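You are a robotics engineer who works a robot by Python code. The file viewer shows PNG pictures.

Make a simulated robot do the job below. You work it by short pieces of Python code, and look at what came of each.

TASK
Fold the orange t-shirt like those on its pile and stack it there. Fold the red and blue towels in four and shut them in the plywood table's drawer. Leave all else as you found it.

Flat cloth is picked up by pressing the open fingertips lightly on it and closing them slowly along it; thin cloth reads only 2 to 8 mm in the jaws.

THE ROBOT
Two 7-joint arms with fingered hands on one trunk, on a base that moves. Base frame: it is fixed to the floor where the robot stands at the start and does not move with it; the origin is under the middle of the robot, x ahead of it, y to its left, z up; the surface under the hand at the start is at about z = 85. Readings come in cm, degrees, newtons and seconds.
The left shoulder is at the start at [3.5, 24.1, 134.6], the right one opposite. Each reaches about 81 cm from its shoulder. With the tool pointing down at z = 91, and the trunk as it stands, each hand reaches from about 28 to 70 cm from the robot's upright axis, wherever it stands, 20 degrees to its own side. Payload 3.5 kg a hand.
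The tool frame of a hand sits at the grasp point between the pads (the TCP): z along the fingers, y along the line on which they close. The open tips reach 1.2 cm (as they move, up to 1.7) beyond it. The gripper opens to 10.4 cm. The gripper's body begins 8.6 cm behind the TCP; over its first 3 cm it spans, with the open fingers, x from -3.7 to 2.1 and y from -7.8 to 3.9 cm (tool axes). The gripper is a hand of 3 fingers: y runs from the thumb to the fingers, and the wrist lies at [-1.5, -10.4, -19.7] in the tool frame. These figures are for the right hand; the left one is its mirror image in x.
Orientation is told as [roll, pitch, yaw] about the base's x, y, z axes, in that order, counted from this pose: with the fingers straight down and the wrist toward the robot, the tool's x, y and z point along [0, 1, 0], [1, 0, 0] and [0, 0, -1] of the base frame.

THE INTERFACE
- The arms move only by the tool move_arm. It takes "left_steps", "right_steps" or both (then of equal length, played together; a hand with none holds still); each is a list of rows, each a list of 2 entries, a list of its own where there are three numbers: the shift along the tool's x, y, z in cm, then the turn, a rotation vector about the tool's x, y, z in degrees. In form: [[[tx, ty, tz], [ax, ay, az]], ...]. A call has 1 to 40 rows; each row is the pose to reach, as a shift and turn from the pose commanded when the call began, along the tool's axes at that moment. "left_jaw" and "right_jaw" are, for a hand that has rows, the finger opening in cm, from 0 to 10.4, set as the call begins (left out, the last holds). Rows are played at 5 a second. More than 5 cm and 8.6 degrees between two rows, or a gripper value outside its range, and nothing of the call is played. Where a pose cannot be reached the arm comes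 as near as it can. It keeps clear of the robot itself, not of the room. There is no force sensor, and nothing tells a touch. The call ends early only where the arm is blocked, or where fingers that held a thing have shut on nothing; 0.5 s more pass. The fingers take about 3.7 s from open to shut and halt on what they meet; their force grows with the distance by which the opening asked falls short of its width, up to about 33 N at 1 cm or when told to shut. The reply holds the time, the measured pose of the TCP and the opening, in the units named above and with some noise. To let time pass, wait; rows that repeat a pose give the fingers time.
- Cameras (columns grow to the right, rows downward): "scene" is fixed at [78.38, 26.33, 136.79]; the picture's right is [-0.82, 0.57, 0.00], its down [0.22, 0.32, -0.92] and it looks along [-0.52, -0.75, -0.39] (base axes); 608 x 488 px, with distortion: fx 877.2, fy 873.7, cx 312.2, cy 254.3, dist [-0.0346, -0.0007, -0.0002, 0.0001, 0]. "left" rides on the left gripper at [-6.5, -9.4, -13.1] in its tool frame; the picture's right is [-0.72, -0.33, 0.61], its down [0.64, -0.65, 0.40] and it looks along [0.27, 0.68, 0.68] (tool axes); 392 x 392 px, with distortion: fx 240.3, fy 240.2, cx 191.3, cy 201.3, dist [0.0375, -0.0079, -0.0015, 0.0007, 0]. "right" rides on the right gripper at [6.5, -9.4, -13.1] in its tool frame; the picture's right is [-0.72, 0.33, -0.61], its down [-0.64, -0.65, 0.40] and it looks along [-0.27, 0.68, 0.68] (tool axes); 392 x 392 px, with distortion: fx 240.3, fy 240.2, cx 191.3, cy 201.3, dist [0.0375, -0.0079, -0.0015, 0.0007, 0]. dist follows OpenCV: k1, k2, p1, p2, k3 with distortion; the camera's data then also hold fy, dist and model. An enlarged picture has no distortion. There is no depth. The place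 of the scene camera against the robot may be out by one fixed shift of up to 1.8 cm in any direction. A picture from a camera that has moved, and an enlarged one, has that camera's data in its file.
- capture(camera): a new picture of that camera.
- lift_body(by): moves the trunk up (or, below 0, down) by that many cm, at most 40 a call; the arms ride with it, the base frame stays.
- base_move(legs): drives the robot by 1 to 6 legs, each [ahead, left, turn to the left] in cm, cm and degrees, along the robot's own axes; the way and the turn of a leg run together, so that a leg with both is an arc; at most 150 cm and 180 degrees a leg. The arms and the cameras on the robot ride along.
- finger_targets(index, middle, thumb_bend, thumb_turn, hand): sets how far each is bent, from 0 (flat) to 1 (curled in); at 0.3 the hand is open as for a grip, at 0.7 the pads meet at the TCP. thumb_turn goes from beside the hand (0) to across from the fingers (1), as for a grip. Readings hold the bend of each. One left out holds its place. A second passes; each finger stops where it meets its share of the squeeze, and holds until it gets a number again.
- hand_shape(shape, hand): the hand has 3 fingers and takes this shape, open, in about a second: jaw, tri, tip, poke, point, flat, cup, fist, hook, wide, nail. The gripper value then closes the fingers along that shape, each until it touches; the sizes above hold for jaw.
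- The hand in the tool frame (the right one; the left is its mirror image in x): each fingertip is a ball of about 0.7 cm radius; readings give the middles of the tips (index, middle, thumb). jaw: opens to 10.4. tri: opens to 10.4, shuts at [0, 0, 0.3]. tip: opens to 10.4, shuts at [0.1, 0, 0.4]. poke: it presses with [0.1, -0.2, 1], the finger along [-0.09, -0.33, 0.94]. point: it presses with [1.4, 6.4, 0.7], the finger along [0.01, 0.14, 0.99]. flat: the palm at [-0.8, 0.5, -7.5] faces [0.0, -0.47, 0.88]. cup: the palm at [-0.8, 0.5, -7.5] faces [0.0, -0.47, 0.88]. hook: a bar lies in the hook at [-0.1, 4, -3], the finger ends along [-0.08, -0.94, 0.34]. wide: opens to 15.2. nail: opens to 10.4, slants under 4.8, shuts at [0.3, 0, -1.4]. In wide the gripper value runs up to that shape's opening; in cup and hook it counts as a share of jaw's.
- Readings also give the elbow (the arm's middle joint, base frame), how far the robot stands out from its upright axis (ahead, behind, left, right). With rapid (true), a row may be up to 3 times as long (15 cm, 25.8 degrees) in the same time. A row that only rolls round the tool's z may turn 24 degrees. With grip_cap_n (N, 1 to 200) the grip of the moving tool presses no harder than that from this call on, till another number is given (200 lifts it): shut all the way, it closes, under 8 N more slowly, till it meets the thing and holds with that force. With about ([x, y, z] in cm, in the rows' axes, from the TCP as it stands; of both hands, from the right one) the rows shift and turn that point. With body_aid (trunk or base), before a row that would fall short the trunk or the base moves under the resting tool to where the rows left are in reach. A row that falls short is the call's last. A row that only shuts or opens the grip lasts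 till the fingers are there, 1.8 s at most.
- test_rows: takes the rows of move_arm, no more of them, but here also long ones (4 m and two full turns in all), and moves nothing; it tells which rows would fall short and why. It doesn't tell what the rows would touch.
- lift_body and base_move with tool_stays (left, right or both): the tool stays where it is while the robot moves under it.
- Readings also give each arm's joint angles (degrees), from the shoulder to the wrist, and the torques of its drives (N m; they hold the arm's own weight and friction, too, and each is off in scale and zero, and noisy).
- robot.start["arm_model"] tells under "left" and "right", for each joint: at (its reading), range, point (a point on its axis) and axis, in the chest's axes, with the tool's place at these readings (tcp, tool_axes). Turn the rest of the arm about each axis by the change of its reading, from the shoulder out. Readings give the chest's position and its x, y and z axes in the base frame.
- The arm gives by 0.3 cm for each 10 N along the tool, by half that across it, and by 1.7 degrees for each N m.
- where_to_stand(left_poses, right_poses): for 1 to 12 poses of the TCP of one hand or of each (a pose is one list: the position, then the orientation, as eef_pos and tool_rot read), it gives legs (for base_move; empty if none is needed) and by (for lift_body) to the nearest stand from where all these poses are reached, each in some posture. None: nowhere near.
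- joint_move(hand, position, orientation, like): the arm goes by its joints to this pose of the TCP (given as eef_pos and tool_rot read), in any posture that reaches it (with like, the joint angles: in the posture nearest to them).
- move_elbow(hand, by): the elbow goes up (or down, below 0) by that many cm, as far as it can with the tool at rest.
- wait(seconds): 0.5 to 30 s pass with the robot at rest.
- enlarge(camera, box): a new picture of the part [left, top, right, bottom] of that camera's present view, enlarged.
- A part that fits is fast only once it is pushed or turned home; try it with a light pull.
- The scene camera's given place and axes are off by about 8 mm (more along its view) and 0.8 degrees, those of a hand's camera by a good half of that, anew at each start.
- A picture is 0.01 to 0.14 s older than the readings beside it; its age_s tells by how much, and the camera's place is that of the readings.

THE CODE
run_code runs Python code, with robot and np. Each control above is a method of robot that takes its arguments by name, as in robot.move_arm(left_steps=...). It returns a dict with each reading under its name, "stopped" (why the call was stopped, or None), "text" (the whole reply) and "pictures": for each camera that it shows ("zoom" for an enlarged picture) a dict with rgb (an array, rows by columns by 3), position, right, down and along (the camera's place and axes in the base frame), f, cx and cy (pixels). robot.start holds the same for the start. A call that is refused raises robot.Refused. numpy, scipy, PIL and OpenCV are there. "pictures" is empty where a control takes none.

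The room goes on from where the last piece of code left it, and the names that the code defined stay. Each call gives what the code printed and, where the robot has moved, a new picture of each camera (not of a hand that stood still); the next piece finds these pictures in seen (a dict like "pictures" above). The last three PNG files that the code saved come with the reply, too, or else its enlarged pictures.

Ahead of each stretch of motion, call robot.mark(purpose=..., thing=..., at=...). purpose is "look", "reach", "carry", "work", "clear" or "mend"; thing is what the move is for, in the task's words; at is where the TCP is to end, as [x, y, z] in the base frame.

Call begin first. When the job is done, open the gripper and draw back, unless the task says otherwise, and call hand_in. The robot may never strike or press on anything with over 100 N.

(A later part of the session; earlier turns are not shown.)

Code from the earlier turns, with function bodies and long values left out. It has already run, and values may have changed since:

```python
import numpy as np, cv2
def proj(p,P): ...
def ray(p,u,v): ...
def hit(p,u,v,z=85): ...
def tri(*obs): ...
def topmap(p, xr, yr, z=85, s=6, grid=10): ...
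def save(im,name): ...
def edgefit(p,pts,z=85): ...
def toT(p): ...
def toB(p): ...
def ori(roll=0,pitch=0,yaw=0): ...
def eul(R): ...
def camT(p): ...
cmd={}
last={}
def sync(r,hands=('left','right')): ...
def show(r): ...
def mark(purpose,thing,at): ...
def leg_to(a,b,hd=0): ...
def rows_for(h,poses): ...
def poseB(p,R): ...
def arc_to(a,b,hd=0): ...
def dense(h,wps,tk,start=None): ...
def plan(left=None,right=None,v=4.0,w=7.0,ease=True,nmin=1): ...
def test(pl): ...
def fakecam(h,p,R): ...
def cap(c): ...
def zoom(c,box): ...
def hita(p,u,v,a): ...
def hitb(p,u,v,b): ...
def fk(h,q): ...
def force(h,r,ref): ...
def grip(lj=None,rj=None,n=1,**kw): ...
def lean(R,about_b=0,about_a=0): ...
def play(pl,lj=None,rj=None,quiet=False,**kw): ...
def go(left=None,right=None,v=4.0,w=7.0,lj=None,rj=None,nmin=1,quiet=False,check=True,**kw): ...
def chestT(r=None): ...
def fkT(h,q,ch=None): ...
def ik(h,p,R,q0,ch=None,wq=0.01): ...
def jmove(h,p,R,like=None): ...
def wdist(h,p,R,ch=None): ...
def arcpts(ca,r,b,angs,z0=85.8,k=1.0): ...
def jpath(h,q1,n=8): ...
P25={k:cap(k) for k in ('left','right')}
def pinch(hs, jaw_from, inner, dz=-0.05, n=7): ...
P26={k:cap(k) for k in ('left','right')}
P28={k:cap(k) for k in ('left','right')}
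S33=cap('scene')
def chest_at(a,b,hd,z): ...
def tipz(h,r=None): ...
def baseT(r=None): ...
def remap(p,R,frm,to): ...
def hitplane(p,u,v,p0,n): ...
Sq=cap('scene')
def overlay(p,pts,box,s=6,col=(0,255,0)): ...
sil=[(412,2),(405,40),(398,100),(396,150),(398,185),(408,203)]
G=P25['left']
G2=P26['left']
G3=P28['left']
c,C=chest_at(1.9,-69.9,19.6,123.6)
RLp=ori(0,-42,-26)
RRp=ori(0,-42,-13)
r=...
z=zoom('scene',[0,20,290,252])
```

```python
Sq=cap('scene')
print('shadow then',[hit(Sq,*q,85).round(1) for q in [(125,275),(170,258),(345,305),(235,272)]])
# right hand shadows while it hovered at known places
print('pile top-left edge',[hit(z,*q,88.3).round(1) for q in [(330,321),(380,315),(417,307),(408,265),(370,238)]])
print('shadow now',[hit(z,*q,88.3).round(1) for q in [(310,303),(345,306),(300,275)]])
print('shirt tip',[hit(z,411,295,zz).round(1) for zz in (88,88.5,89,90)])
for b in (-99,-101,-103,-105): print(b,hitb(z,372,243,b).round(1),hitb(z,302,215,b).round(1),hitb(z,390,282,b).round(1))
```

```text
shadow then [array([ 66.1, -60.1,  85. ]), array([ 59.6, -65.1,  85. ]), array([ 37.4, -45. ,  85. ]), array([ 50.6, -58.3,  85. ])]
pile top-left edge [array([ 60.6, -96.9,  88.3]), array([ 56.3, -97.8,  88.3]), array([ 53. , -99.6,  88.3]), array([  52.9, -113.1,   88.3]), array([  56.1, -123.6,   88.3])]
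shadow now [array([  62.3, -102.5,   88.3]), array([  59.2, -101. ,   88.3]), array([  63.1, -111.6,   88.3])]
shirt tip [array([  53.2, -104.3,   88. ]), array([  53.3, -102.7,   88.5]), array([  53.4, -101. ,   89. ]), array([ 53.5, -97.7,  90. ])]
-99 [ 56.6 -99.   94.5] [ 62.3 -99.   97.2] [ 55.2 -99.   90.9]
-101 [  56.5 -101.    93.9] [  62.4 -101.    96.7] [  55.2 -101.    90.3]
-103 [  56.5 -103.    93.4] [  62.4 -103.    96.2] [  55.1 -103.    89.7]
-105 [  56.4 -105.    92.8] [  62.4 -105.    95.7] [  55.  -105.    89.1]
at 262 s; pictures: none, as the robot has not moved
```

```python
mark('carry','orange t-shirt',[67,-124.2,114.3])
r=go(left=[((57.2,-105.4,123.4),None),((61.5,-105.0,118.6),None),((67,-105.0,112.9),ori(0,-42,-29))],right=[((57.2,-124.4,125.0),None),((61.8,-124.0,120.0),None),((67.7,-124.0,113.9),None)],v=1.8)
z=zoom('scene',[0,20,290,252]); save(cv2.resize(z['rgb'],None,fx=2,fy=2),'b.png')
```

```text
left T [  67.01 -104.93  112.86] rot [  0.2 -41.8 -29.2] gap 0.0 elbow [ 46. -66. 123.] q [95.1, 1.1, -94.1, 77.1, 10.5, -60.3, 88.4]
right T [  67.71 -123.91  113.93] rot [  0.1 -42.  -12.9] gap 0.0 elbow [  21. -129.  117.] q [73.4, 50.5, -60.6, 92.3, 17.2, -42.3, 58.6]
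t 264.5 base T [  6.4 -78.5] -13.6 chest [ 10.  -79.3 123.6] bow 6.0 travel [-33.1, 42.4] out [72.0, 24.0, 30.0, 53.0] stopped None
at 265 s; pictures: scene, right, left, b.png
```

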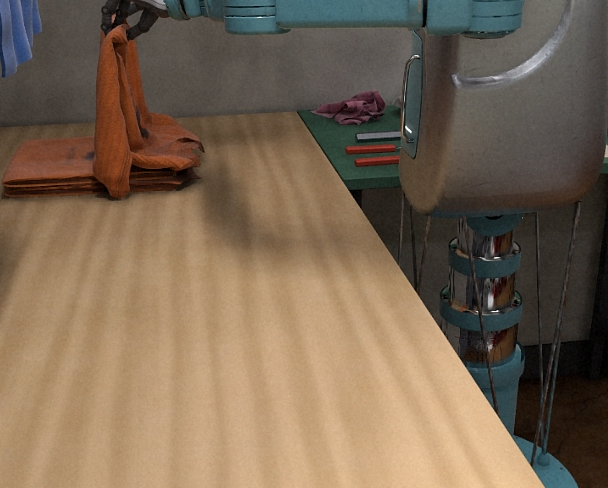

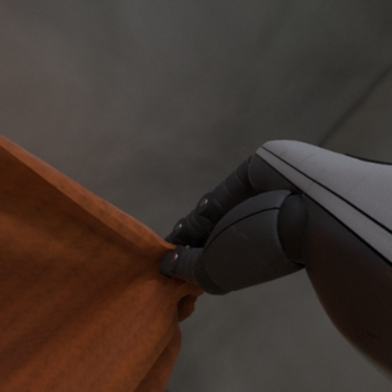

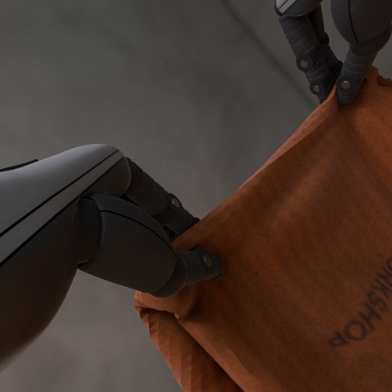

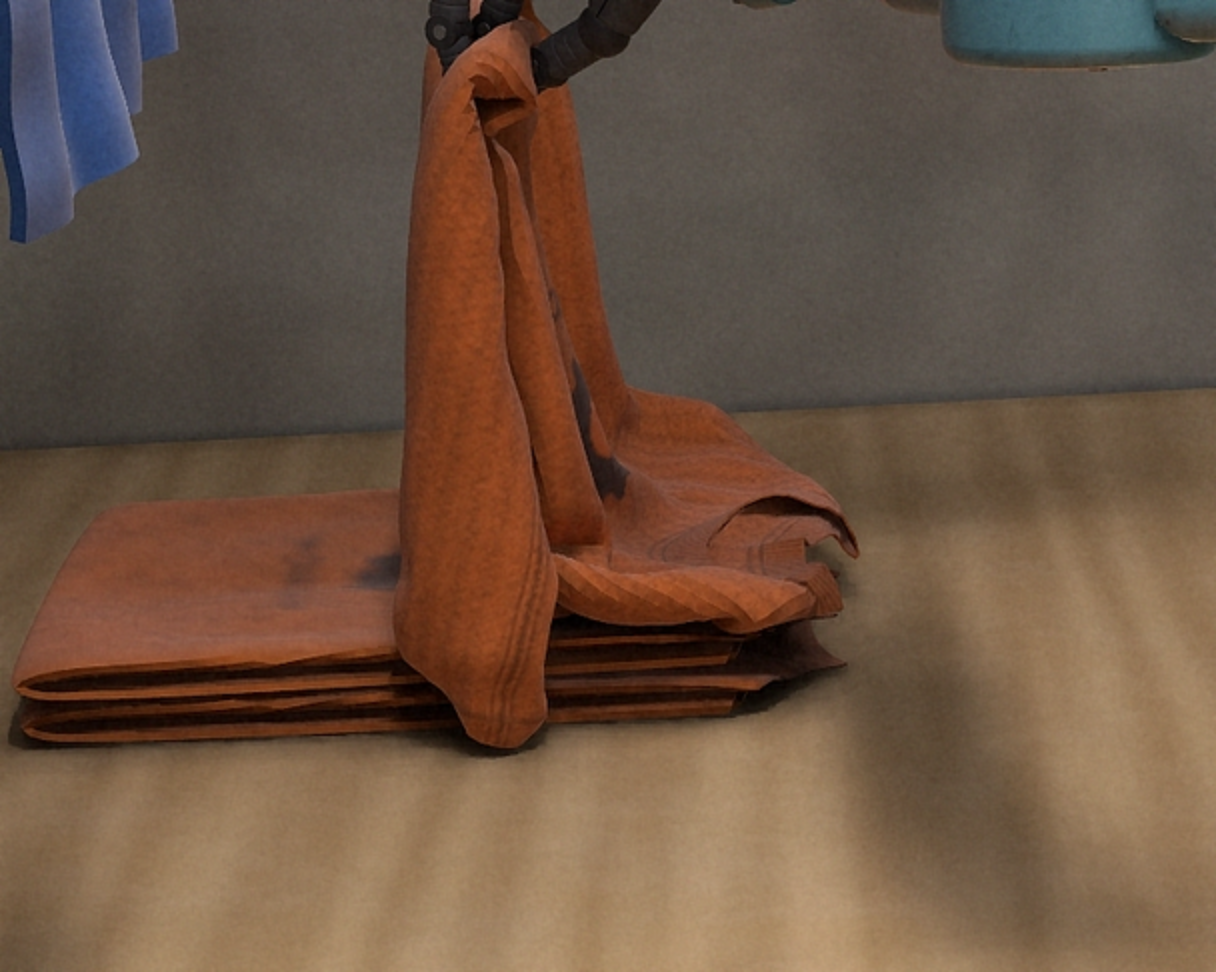

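```python
mark('mend','orange t-shirt',[50,-126,129])
Lw=[((61.5,-105.2,119.5),None),((55,-106,126),ori(0,-34,-26)),((49,-106,127),ori(0,-24,-24))]
Rw=[((61.8,-124.2,120.8),None),((55,-125,127.5),ori(0,-32,-13)),((49,-125,128.5),ori(0,-20,-13))]
r=go(left=Lw,right=Rw,v=2.2)
z=zoom('scene',[100,0,320,176]); save(cv2.resize(z['rgb'],None,fx=2,fy=2),'b.png')
```

```text
left T [  48.98 -105.87  127.02] rot [ -0.1 -24.  -24. ] gap 0.0 elbow [ 40. -70. 138.] q [125.8, -10.3, -85.4, 83.1, 58.6, -86.5, 85.4]
right T [  48.99 -124.94  128.51] rot [ -0.1 -20.1 -12.8] gap 0.0 elbow [  13. -133.  126.] q [100.4, 68.1, -54.3, 109.2, 69.2, -81.9, 36.1]
t 268.7 base T [  6.4 -78.5] -13.6 chest [ 10.  -79.3 123.7] bow 6.0 travel [-33.1, 42.4] out [55.0, 24.0, 30.0, 58.0] stopped None
at 270 s; pictures: scene, right, left, b.png
```

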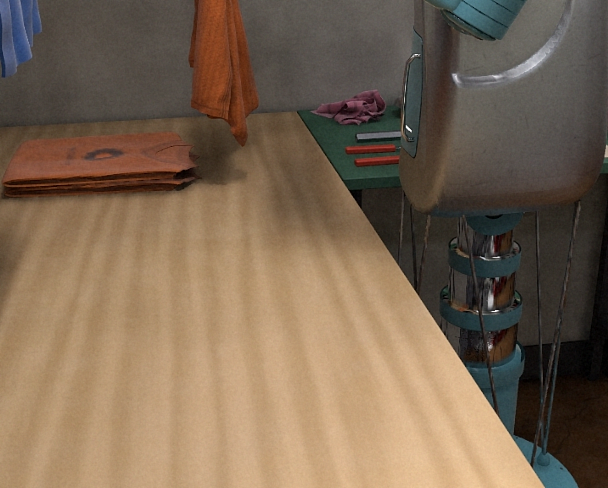

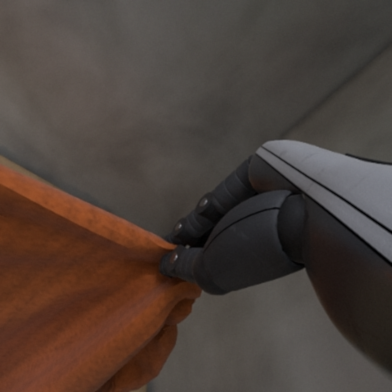

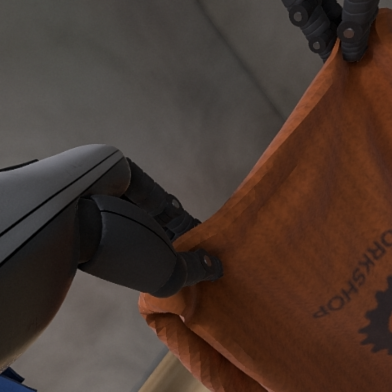

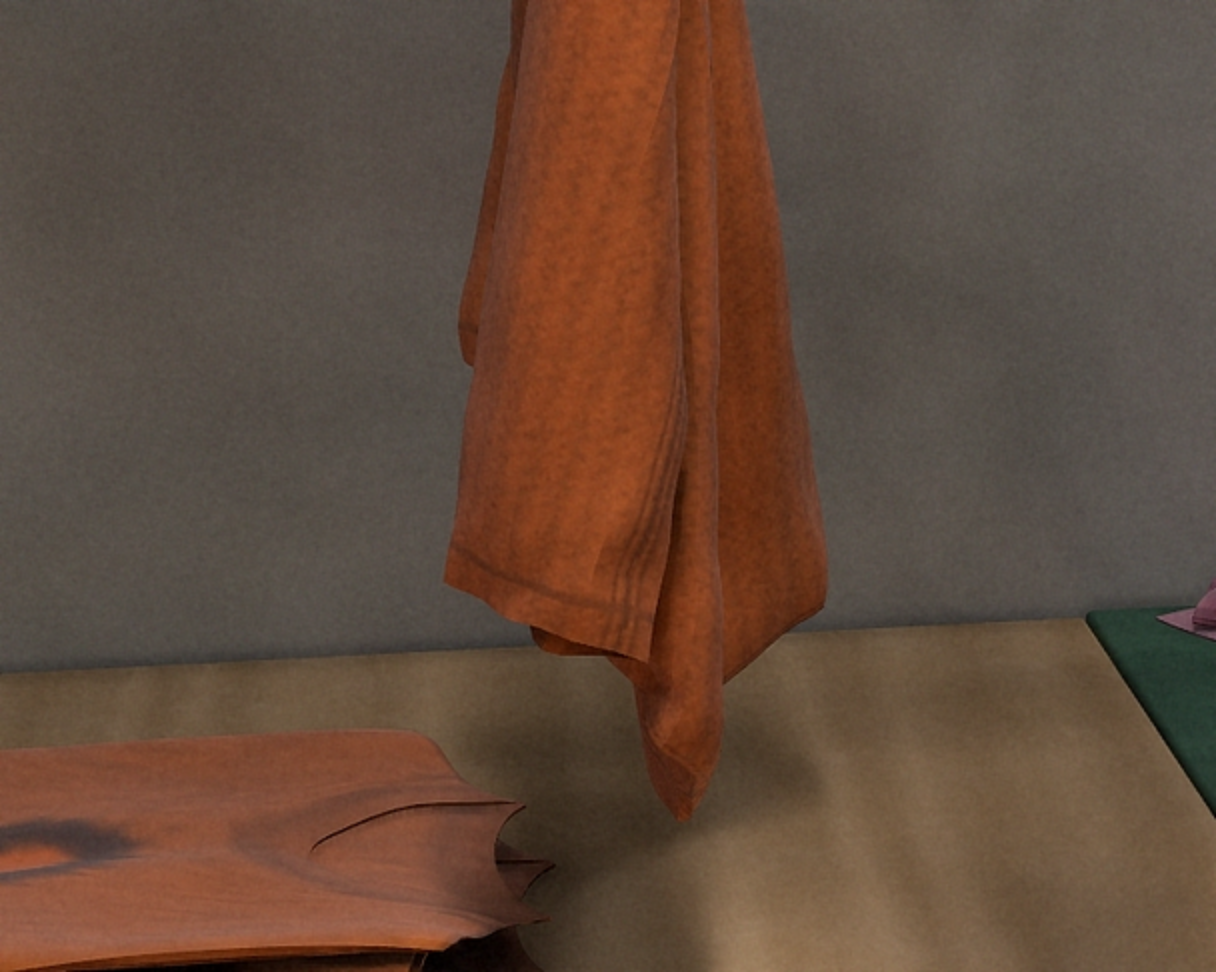

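```python
mark('mend','orange t-shirt',[31,-80,126])
r=robot.base_move(legs=[arc_to(-14,-70,0)]); sync(r); show(r)
RLp=ori(0,-24,-18); RRp=ori(0,-22,2)
Lw=[((31,-61.5,124.5),RLp)]; Rw=[((31,-80.5,126),RRp)]
L2=[((32.5,-61.5,118.5),RLp),((40,-61.5,112),ori(0,-28,-18)),((50,-61.5,102),ori(0,-34,-18)),((60,-61.5,92.5),ori(0,-40,-18))]
R2=[((32.5,-80.5,120),RRp),((40.5,-80.5,113.2),ori(0,-28,2)),((51,-80.5,102.8),ori(0,-34,2)),((61.5,-80.5,92.7),ori(0,-40,2))]
print(test(plan(left=Lw+L2,right=Rw+R2)))
```

```text
left T [ 33.86 -86.74 127.02] rot [ -0.1 -24.  -10.6] gap 0.0 elbow [ 17. -54. 138.] q [125.8, -10.3, -85.4, 83.0, 58.5, -86.4, 85.4]
right T [  38.29 -105.19  128.56] rot [ -0.1 -20.1   0.7] gap 0.0 elbow [   5. -121.  126.] q [100.5, 68.0, -54.4, 109.2, 69.1, -82.0, 36.2]
t 272.5 base T [-14.1 -69.8] 0.0 chest [-10.3 -70.  123.7] bow 5.9 travel [-33.1, 42.3] out [55.0, 24.0, 30.0, 58.0] stopped None
every row is in reach
left fingertips at the last pose, as now bent (base frame): [[29.2, -81.5, 92.3], [30.4, -80.3, 92.4], [28.7, -80.3, 91.3]]
right fingertips at the last pose, as now bent (base frame): [[23.6, -98.3, 92.6], [22.7, -99.8, 92.3], [22.5, -98.4, 91.9]]
at 273 s; pictures: scene, right, left
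```

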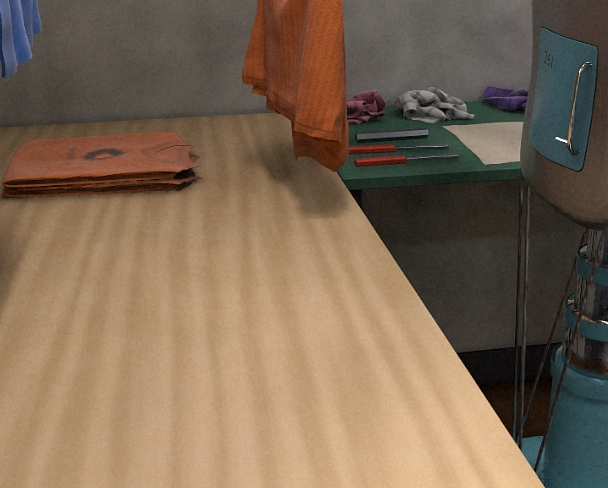

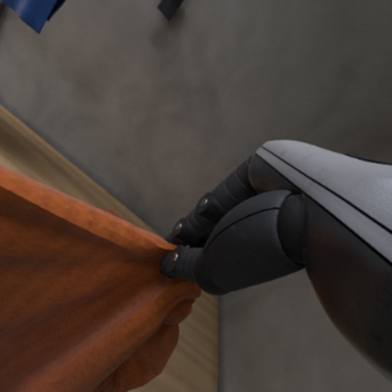

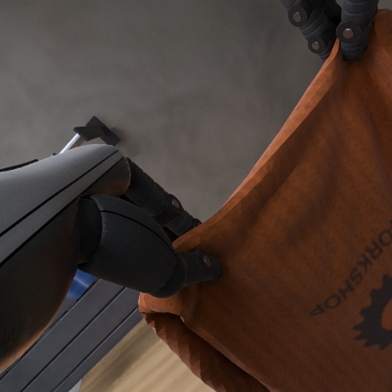

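```python
import inspect
for nm in ['Lw','Rw','L2','R2']:
    print(nm)
    for p,R in globals()[nm]:
        print('  ', np.round(p,1), None if R is None else np.round(eul(R),1))
print({h:(np.round(cmd[h][0],1), np.round(eul(cmd[h][1]),1)) for h in cmd})
ps=cap('scene'); pl_=cap('left'); pr_=cap('right')
save(ps['rgb'],'s.png'); save(pl_['rgb'],'l.png'); save(pr_['rgb'],'r.png')
```

```text
Lw
   [ 31.  -61.5 124.5] [ -0. -24. -18.]
Rw
   [ 31.  -80.5 126. ] [  0. -22.   2.]
L2
   [ 32.5 -61.5 118.5] [ -0. -24. -18.]
   [ 40.  -61.5 112. ] [  0. -28. -18.]
   [ 50.  -61.5 102. ] [  0. -34. -18.]
   [ 60.  -61.5  92.5] [ -0. -40. -18.]
R2
   [ 32.5 -80.5 120. ] [  0. -22.   2.]
   [ 40.5 -80.5 113.2] [  0. -28.   2.]
   [ 51.  -80.5 102.8] [  0. -34.   2.]
   [ 61.5 -80.5  92.7] [ -0. -40.   2.]
{'left': (array([ 33.9, -86.7, 127. ]), array([ -0.1, -24. , -10.6])), 'right': (array([  38.3, -105.2,  128.6]), array([ -0.1, -20.1,   0.7]))}
at 276 s; pictures: s.png, l.png, r.png
```

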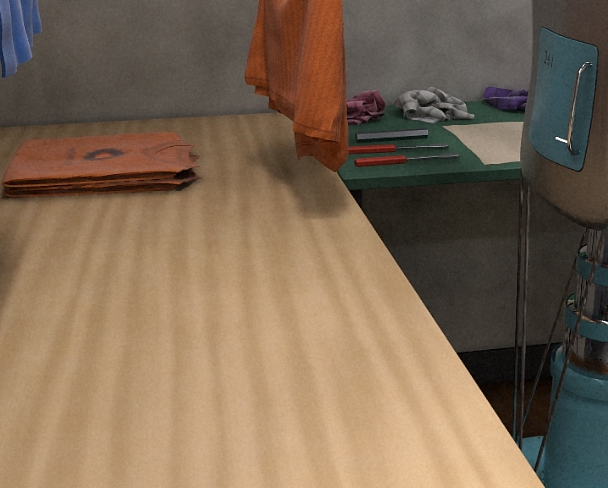

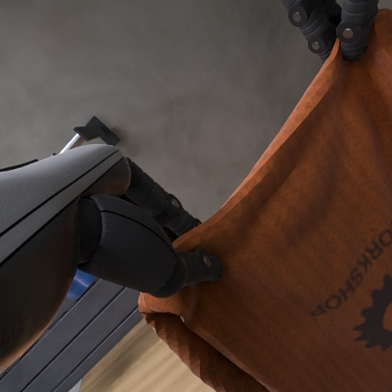

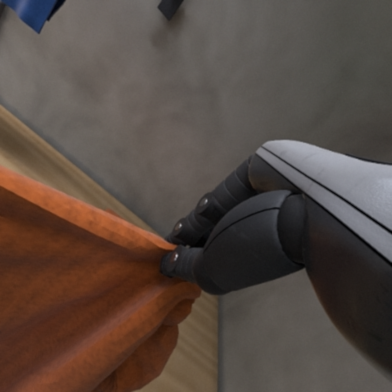

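```python
z=zoom('scene',[200,0,420,220]); save(z['rgb'],'z.png')
z2=zoom('scene',[0,90,220,240]); save(z2['rgb'],'z2.png')
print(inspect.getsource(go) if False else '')
print(z['position'], z['along'])
```

```text
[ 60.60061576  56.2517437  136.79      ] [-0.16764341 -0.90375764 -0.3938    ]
at 276 s; pictures: z.png, z2.png
```

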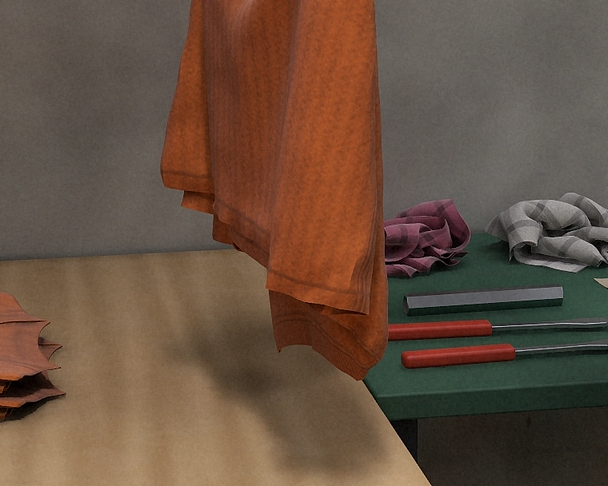

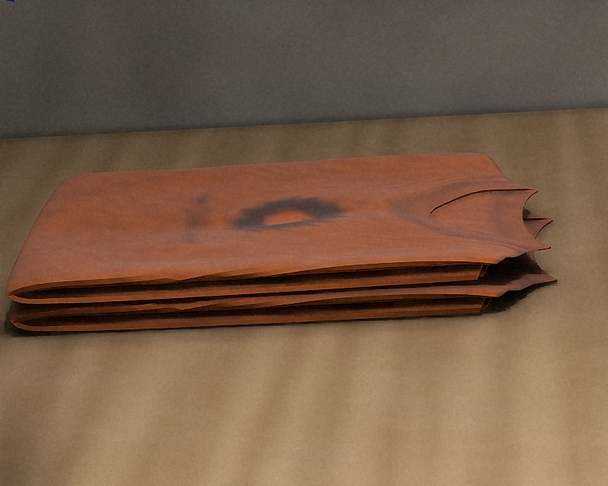

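```python
print(baseT(), np.round(chestT()[0],1) if isinstance(chestT(),tuple) else chestT())
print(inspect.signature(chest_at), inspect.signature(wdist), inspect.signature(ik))
for (ba,cz) in [(-29,123.7),(-29,113),(-14,113),(-10,113)]:
    ch=chest_at(ba,-69.8,0,cz)
    for (a,z,p) in [(16,127,-24),(18,105,-24),(24,93,-20),(36,91,-15),(55,89,-10),(55,89,-25)]:
        print(ba,cz,(a,z,p), round(wdist('left',np.array([a,-62,z]),ori(0,p,-8),ch),1), round(wdist('right',np.array([a,-81,z]),ori(0,p,5),ch),1))
print(last['text'][-900:] if isinstance(last,dict) and 'text' in last else last.keys())
```

```text
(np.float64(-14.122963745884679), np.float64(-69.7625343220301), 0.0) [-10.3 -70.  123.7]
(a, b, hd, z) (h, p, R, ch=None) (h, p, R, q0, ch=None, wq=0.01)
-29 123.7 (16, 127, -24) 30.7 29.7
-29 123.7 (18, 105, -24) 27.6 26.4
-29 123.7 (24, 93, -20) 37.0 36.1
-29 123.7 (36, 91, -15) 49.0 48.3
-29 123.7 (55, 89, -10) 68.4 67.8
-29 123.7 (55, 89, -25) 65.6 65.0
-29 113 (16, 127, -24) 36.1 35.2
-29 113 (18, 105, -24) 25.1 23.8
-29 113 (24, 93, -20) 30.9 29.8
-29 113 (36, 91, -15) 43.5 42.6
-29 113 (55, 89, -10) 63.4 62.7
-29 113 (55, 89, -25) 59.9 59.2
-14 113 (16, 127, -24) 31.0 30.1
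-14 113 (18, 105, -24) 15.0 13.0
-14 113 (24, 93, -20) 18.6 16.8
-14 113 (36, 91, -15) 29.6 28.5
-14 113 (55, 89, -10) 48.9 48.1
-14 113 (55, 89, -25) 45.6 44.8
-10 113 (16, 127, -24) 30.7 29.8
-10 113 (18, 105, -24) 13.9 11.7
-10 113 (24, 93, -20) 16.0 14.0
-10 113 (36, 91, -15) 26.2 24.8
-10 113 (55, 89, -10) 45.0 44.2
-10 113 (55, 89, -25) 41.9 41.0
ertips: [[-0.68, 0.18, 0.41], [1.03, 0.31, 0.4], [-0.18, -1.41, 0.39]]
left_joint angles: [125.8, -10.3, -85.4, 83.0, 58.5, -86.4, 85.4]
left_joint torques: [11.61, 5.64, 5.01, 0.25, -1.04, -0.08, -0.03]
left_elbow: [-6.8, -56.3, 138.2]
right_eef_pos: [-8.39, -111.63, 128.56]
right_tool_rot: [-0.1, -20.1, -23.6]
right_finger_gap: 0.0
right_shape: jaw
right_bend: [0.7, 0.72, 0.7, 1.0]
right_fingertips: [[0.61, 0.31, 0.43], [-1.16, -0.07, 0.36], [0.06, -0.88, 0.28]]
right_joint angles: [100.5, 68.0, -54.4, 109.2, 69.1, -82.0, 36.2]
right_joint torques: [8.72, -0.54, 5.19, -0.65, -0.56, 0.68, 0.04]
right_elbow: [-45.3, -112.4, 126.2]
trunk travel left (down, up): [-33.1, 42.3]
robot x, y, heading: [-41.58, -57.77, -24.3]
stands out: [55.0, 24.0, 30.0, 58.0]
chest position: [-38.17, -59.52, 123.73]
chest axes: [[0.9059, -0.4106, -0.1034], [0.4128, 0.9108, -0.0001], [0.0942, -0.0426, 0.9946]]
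at 276 s; pictures: none, as the robot has not moved
```

```python
mark('carry','orange t-shirt',(16,-62,127))
r=go(left=[(np.array([30,-62,127.]),ori(0,-24,-8))],right=[(np.array([30,-81,128.5]),ori(0,-22,4))],v=3.0,quiet=True)
r=robot.base_move(legs=[[-14,0,0]]); sync(r); show(r)
```

```text
left T [ 15.97 -61.95 126.99] rot [  0.4 -24.1  -8. ] gap 0.0 elbow [ -0. -30. 138.] q [127.7, 36.3, -82.1, 129.9, 65.8, -90.5, 86.3]
right T [ 16.   -80.98 128.48] rot [  0.  -21.8   4. ] gap 0.0 elbow [   1. -110.  134.] q [117.3, 37.1, -67.3, 127.9, 65.8, -102.4, 79.4]
t 280.5 base T [-28.1 -69.7] -0.1 chest [-24.3 -69.9 123.7] bow 6.0 travel [-33.1, 42.3] out [47.0, 24.0, 46.0, 47.0] stopped None
at 281 s; pictures: scene, right, left
```

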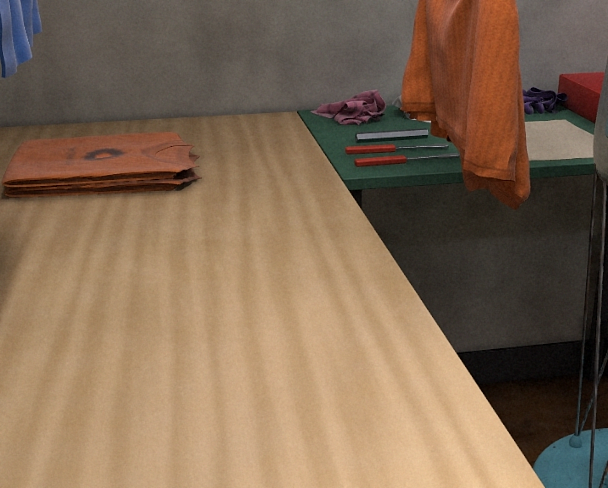

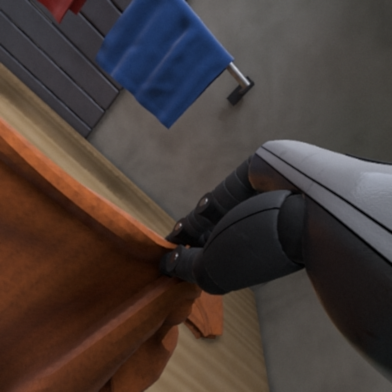

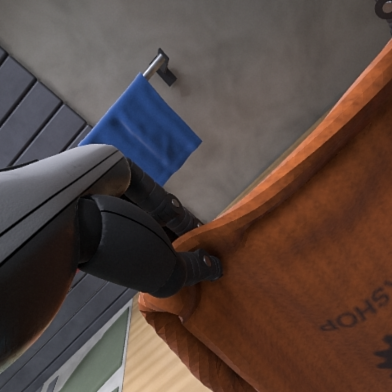

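```python
z=zoom('scene',[370,10,590,230]); save(z['rgb'],'z.png')
ps=cap('scene')
for nm,(u,v),b in [('hem right',(403,110),-80),('hem left crease',(466,168),-54),('flap end',(516,178),-54),('collar',(515,207),-60)]:
    print(nm, np.round(hitb(ps,u,v,b),1))
```

```text
hem right [ 20.2 -80.  102.1]
hem left crease [ 18.5 -54.  100.1]
flap end [ 11.  -54.   98.2]
collar [  8.  -60.   91.5]
at 284 s; pictures: z.png
```

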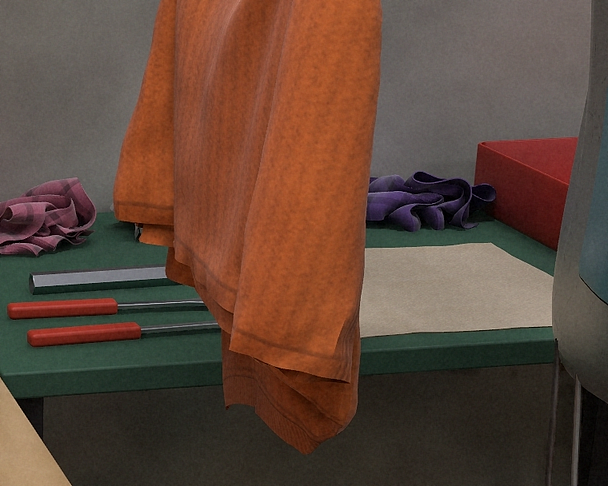

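```python
mark('work','orange t-shirt',(34,-62,92))
r=robot.lift_body(by=-10); sync(r); show(r)
Lp=[(np.array([18,-62,106.]),ori(0,-22,-8)),(np.array([23,-62,96.]),ori(0,-20,-8)),(np.array([29,-62,92.]),ori(0,-16,-8)),(np.array([35,-62,91.]),ori(0,-12,-8))]
Rp=[(np.array([18,-81,107.5]),ori(0,-21,4)),(np.array([23.3,-81,97.3]),ori(0,-20,4)),(np.array([30,-81,92.8]),ori(0,-16,4)),(np.array([36.5,-81,91.3]),ori(0,-12,4))]
r=go(left=Lp,right=Rp,v=2.5)
z=zoom('scene',[260,100,560,400]); save(z['rgb'],'z.png')
```

```text
left T [ 15.85 -61.97 117.06] rot [  0.2 -24.2  -8.1] gap 0.0 elbow [  8. -34. 120.] q [110.6, 27.5, -55.3, 134.6, 58.9, -115.1, 79.9]
right T [ 15.91 -80.94 118.57] rot [  0.2 -22.    3.9] gap 0.0 elbow [   6. -108.  121.] q [114.3, 32.0, -54.5, 132.5, 64.9, -115.3, 80.0]
t 286.2 base T [-28.1 -69.7] -0.1 chest [-21.3 -69.9 113.8] bow 10.8 travel [-23.1, 52.3] out [47.0, 24.0, 43.0, 45.0] stopped None
left T [ 35.02 -61.85  90.95] rot [ -0.1 -12.   -7.9] gap 0.0 elbow [  8. -34. 110.] q [94.1, 29.5, -91.1, 97.6, 37.4, -65.6, 72.5]
right T [ 36.47 -81.06  91.22] rot [ -0.1 -12.    4.1] gap 0.0 elbow [   8. -107.  111.] q [95.8, 31.4, -92.6, 95.6, 38.7, -64.8, 73.1]
t 290.7 base T [-28.1 -69.7] -0.1 chest [-21.3 -69.9 113.8] bow 10.8 travel [-23.1, 52.3] out [68.0, 24.0, 42.0, 44.0] stopped None
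at 292 s; pictures: scene, right, left, z.png
```

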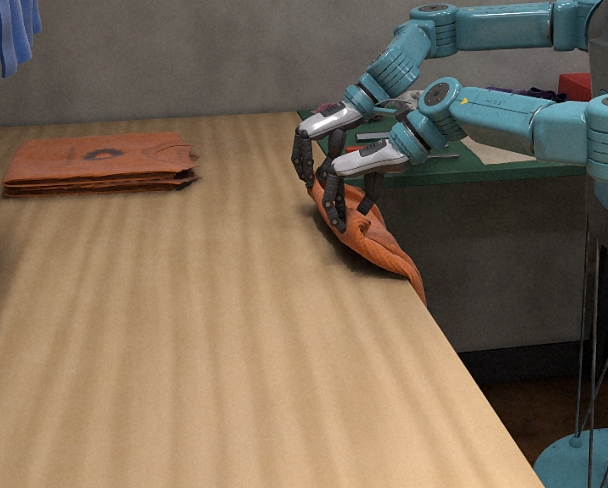

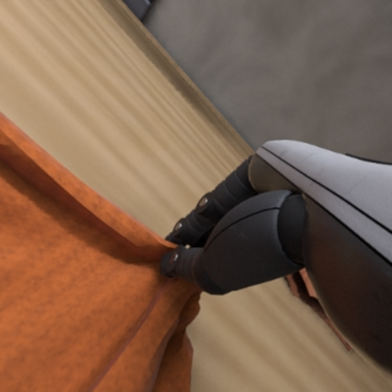

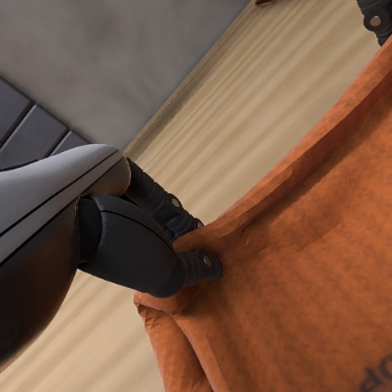

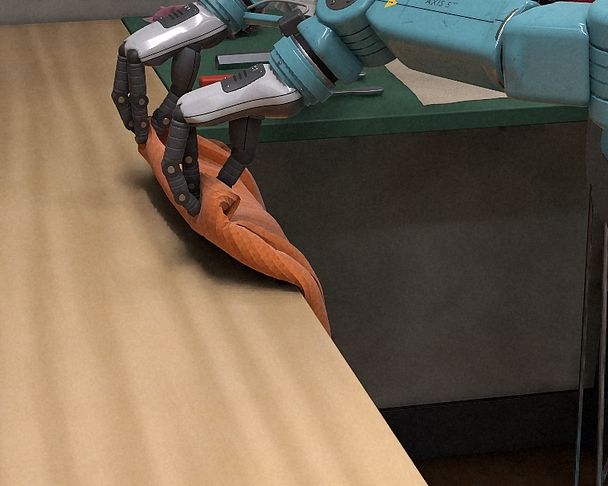

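```python
z=zoom('scene',[320,180,450,310]); save(z['rgb'],'z.png')
z=zoom('left',[60,220,232,392]); save(z['rgb'],'z2.png')
z=zoom('right',[60,220,232,392]); save(z['rgb'],'z3.png')
ps=cap('scene')
print(np.round(hit(ps,411,280,85.3),1), np.round(hita(ps,426,302,26.3),1))
```

```text
[ 26.8 -50.4  85.3] [ 26.3 -44.9  84.5]
at 292 s; pictures: z.png, z2.png, z3.png
```

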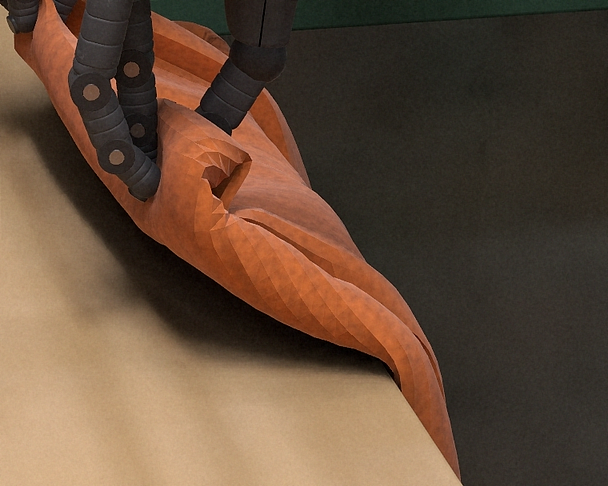

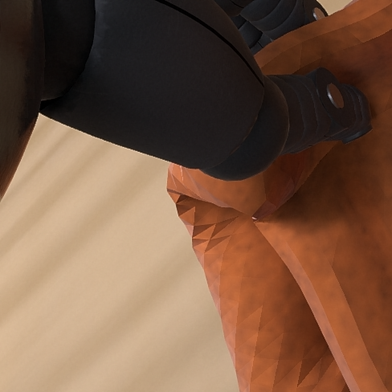

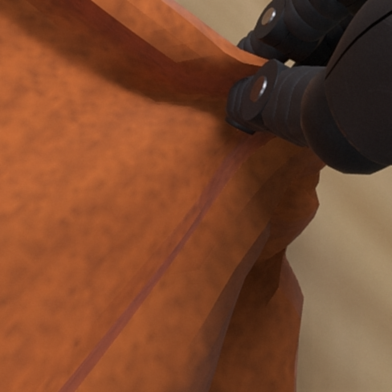

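```python
mark('work','orange t-shirt',(49,-62,91))
r=robot.base_move(legs=[[14,0,0]]); sync(r); show(r)
z=zoom('scene',[220,140,460,380]); save(z['rgb'],'z.png')
```

```text
left T [ 49.25 -61.76  90.89] rot [ -0.1 -12.1  -7.8] gap 0.0 elbow [ 22. -34. 110.] q [94.1, 29.5, -91.1, 97.6, 37.3, -65.7, 72.6]
right T [ 50.72 -80.97  91.15] rot [ -0.1 -12.1   4.2] gap 0.0 elbow [  22. -107.  111.] q [95.8, 31.5, -92.6, 95.7, 38.5, -64.8, 73.3]
t 293.6 base T [-14.  -70.2] -0.1 chest [ -7.  -69.9 113.8] bow 10.9 travel [-23.2, 52.2] out [68.0, 24.0, 42.0, 44.0] stopped None
at 294 s; pictures: scene, right, left, z.png
```

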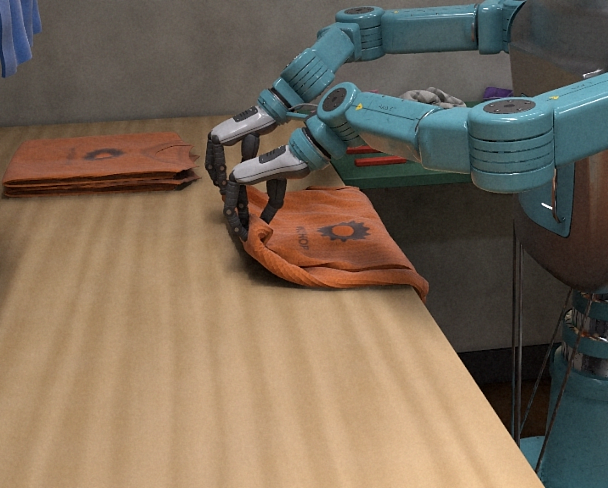

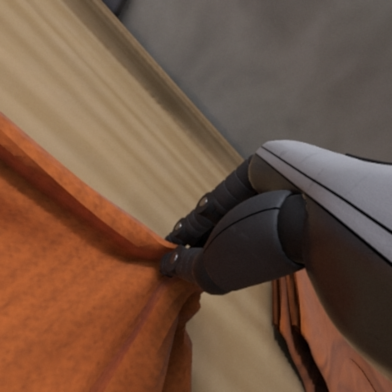

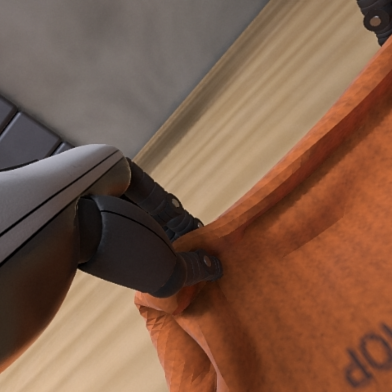

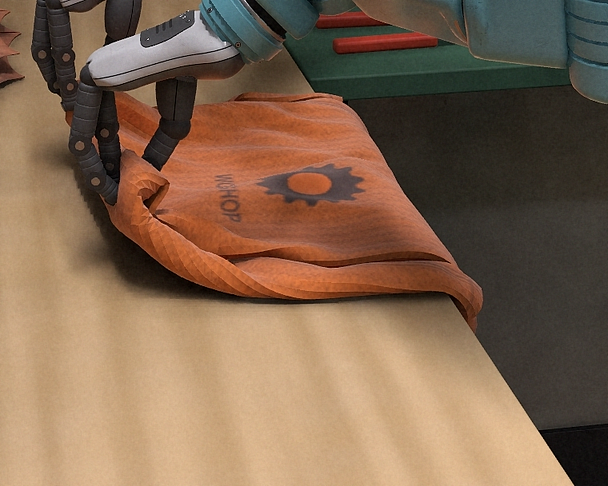

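```python
z=zoom('scene',[230,150,450,330])
im=topmap(z,(20,60),(-100,-40),z=86.0,s=12,grid=5); save(im,'t.png')
z2=zoom('scene',[300,160,400,230]); save(z2['rgb'],'z2.png')
z3=zoom('scene',[330,230,440,320]); save(z3['rgb'],'z3.png')
```

```text
at 294 s; pictures: t.png, z2.png, z3.png
```

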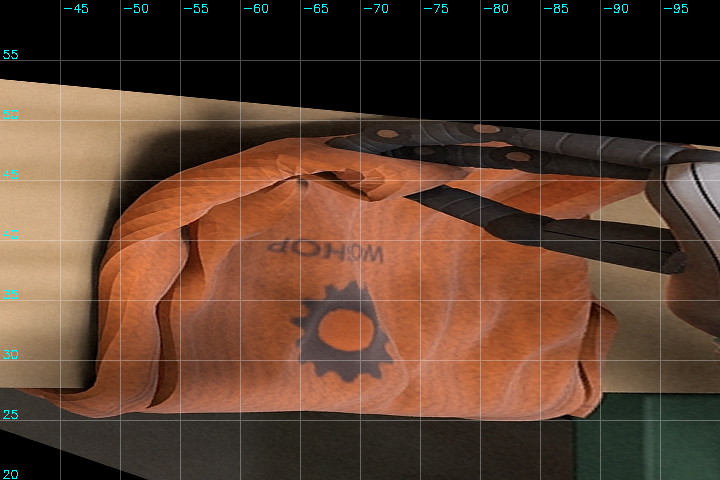

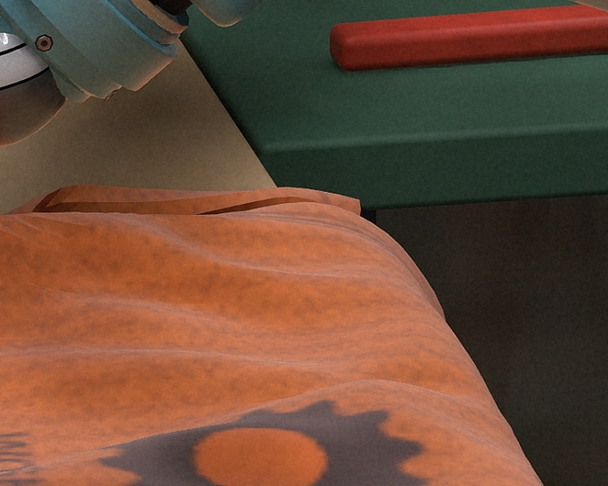

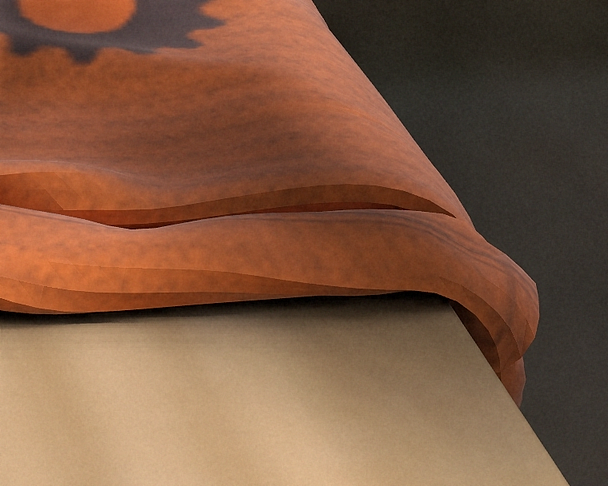

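```python
mark('work','orange t-shirt',(55,-62,88.3))
r=go(left=[(np.array([55,-61.8,88.4]),ori(0,-5,-5))],right=[(np.array([56.7,-81,88.3]),ori(0,-5,3))],v=2.0)
z=zoom('scene',[220,140,460,380]); save(z['rgb'],'z.png')
```

```text
left T [ 55.01 -61.83  88.46] rot [ 0.  -5.2 -4.8] gap 0.0 elbow [ 24. -39. 110.] q [93.1, 19.0, -89.5, 72.0, 48.3, -60.1, 59.4]
right T [ 56.65 -80.96  88.37] rot [-0.2 -4.9  3.2] gap 0.0 elbow [  24. -102.  110.] q [94.1, 20.3, -90.9, 68.0, 51.2, -57.4, 56.6]
t 295.6 base T [-14.  -70.2] -0.1 chest [ -7.1 -70.  113.8] bow 10.9 travel [-23.2, 52.2] out [74.0, 24.0, 38.0, 38.0] stopped None
at 296 s; pictures: scene, right, left, z.png
```

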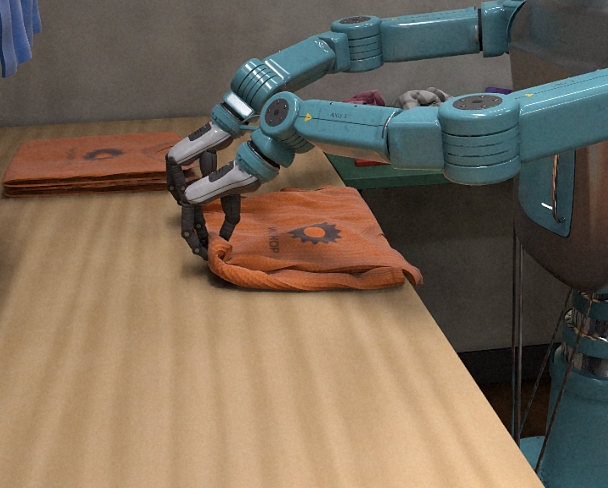

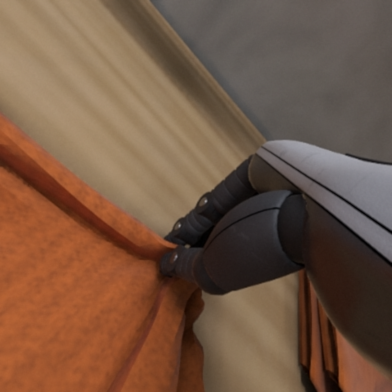

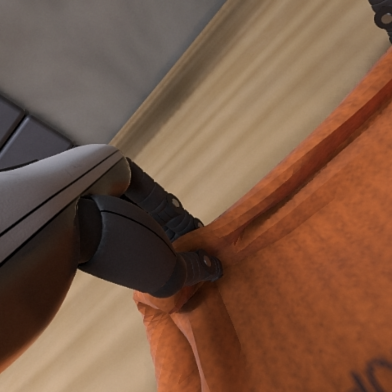

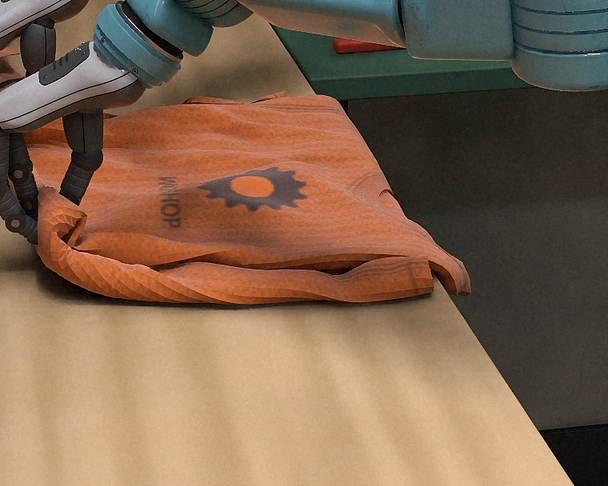

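```python
mark('clear','orange t-shirt',(30,-56,104))
r=grip(lj=3.5,rj=3.5,n=3)
r=go(left=[(np.array([58,-61.8,89.6]),None),(np.array([57,-61,96]),None),(np.array([32,-56,104.]),ori(0,0,-20))],
     right=[(np.array([58.5,-81,89.6]),None),(np.array([57.5,-81.5,96]),None),(np.array([32,-85,104.]),ori(0,0,20))],v=4.0,lj=5,rj=5)
PA={c:cap(c) for c in ['left','right','scene']}
save(topmap(PA['left'],(20,65),(-100,-40),z=86.3,s=12,grid=5),'tl.png')
save(topmap(PA['right'],(20,65),(-100,-40),z=86.3,s=12,grid=5),'tr.png')
z=zoom('scene',[180,140,460,340]); save(z['rgb'],'z.png')
```

```text
left T [ 54.99 -61.79  88.45] rot [-0.  -5.2 -4.7] gap 3.6 elbow [ 24. -39. 110.] q [93.1, 19.0, -89.5, 72.2, 48.1, -60.2, 59.5]
right T [ 56.65 -80.98  88.35] rot [-0.2 -5.   3.2] gap 3.63 elbow [  24. -102.  110.] q [94.1, 20.4, -90.9, 68.2, 51.0, -57.4, 56.7]
t 297.8 base T [-14.  -70.2] -0.1 chest [ -7.  -69.9 113.8] bow 10.9 travel [-23.2, 52.2] out [76.0, 24.0, 38.0, 38.0] stopped None
left T [ 31.98 -55.98 103.98] rot [  0.2  -0.1 -19.7] gap 4.8 elbow [ 16. -25. 118.] q [110.9, 50.1, -78.4, 129.5, 75.0, -82.6, 61.1]
right T [ 31.99 -84.97 104.03] rot [-0.1 -0.2 19.9] gap 4.84 elbow [  15. -116.  118.] q [113.0, 52.7, -80.7, 129.9, 76.1, -80.3, 59.5]
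t 300.5 base T [-14.  -70.2] -0.1 chest [ -7.  -69.9 113.8] bow 10.9 travel [-23.2, 52.2] out [53.0, 24.0, 52.0, 53.0] stopped None
at 301 s; pictures: scene, right, left, tl.png, tr.png, z.png
```

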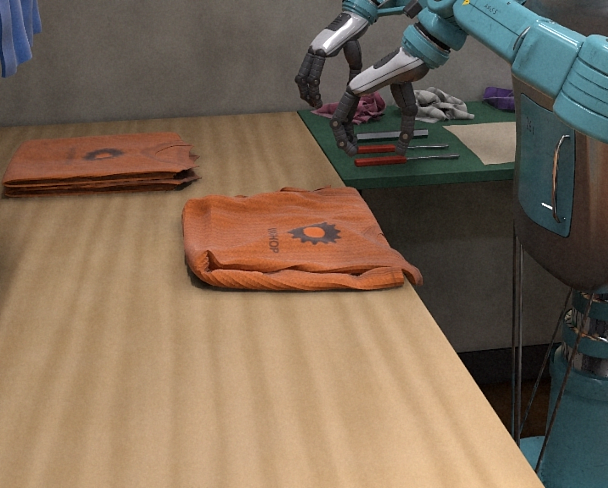

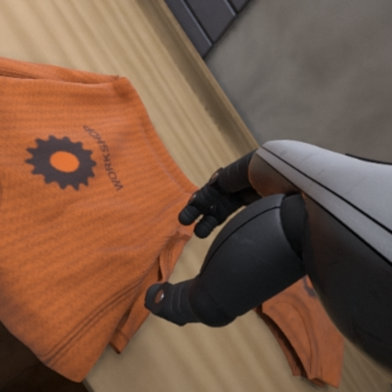

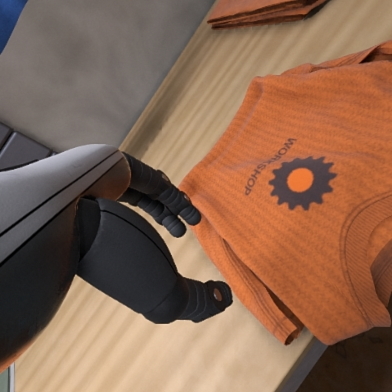

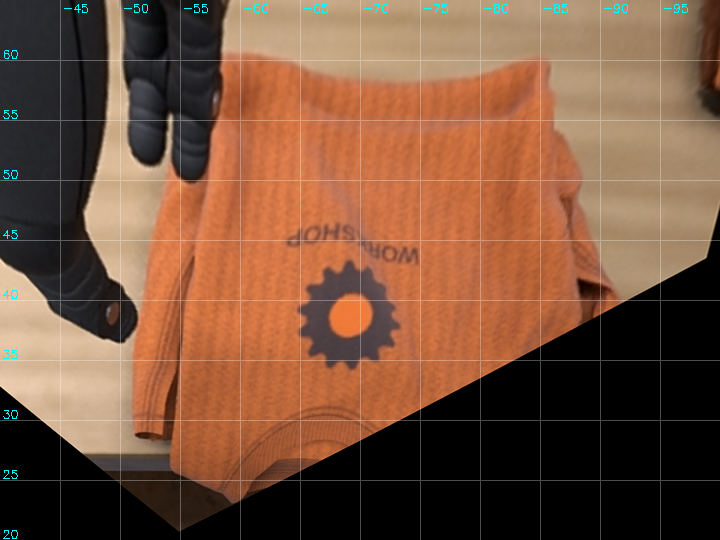

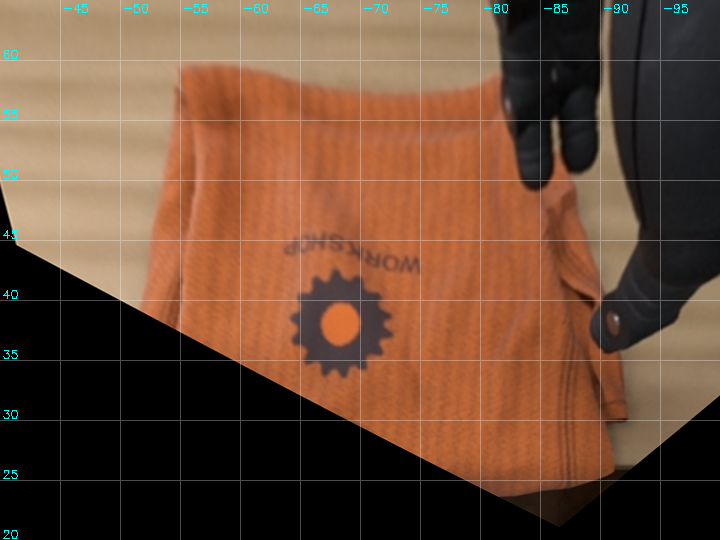

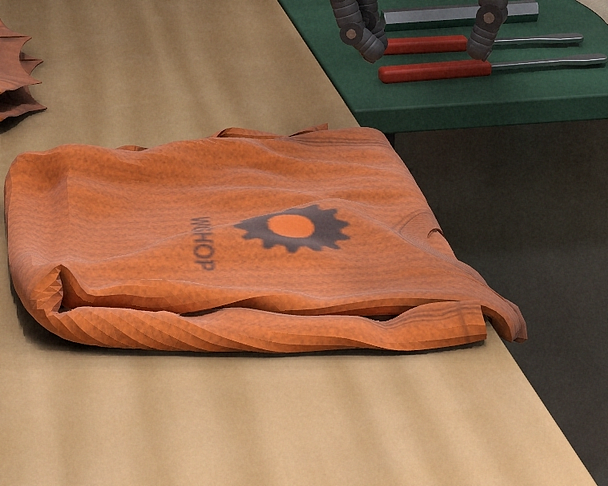

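```python
for ba,cz in [(6.0,113),(6.0,110),(3,110)]:
    ch=chest_at(ba,-70,0,cz)
    for nm,R in [('pitch-20',ori(0,-20,0)),('pitch-35',ori(0,-35,0)),('pitch-50',ori(0,-50,0)),('yaw-90 lean30',lean(ori(0,0,-90),about_b=-30)),('yaw-90 lean45',lean(ori(0,0,-90),about_b=-45))]:
        out=[]
        for a in (78,82,86,90):
            out.append(round(wdist('left',np.array([a,-57,86.5]),R,ch),1))
        print(ba,cz,nm,out,np.round(R[:,2],2))
z=zoom('left',[250,260,392,392]); save(z['rgb'],'z1.png')
z=zoom('right',[0,270,150,392]); save(z['rgb'],'z2.png')
z=zoom('scene',[340,210,440,310]); save(z['rgb'],'z3.png')
```

```text
6.0 113 pitch-20 [48.8, 52.6, 56.5, 60.4] [ 0.34  0.   -0.94]
6.0 113 pitch-35 [47.1, 50.8, 54.5, 58.3] [ 0.57  0.   -0.82]
6.0 113 pitch-50 [47.5, 51.0, 54.6, 58.2] [ 0.77  0.   -0.64]
6.0 113 yaw-90 lean30 [55.2, 59.1, 63.1, 67.0] [ 0.5   0.   -0.87]
6.0 113 yaw-90 lean45 [51.4, 55.3, 59.3, 63.2] [ 0.71  0.   -0.71]
6.0 110 pitch-20 [47.3, 51.1, 55.0, 58.9] [ 0.34  0.   -0.94]
6.0 110 pitch-35 [45.2, 49.0, 52.8, 56.6] [ 0.57  0.   -0.82]
6.0 110 pitch-50 [45.3, 48.9, 52.6, 56.2] [ 0.77  0.   -0.64]
6.0 110 yaw-90 lean30 [53.8, 57.8, 61.8, 65.7] [ 0.5   0.   -0.87]
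6.0 110 yaw-90 lean45 [49.9, 53.8, 57.8, 61.7] [ 0.71  0.   -0.71]
3 110 pitch-20 [50.2, 54.0, 57.9, 61.9] [ 0.34  0.   -0.94]
3 110 pitch-35 [48.0, 51.8, 55.6, 59.5] [ 0.57  0.   -0.82]
3 110 pitch-50 [48.0, 51.6, 55.3, 59.0] [ 0.77  0.   -0.64]
3 110 yaw-90 lean30 [56.8, 60.8, 64.7, 68.7] [ 0.5   0.   -0.87]
3 110 yaw-90 lean45 [52.8, 56.8, 60.8, 64.7] [ 0.71  0.   -0.71]
at 301 s; pictures: z1.png, z2.png, z3.png
```

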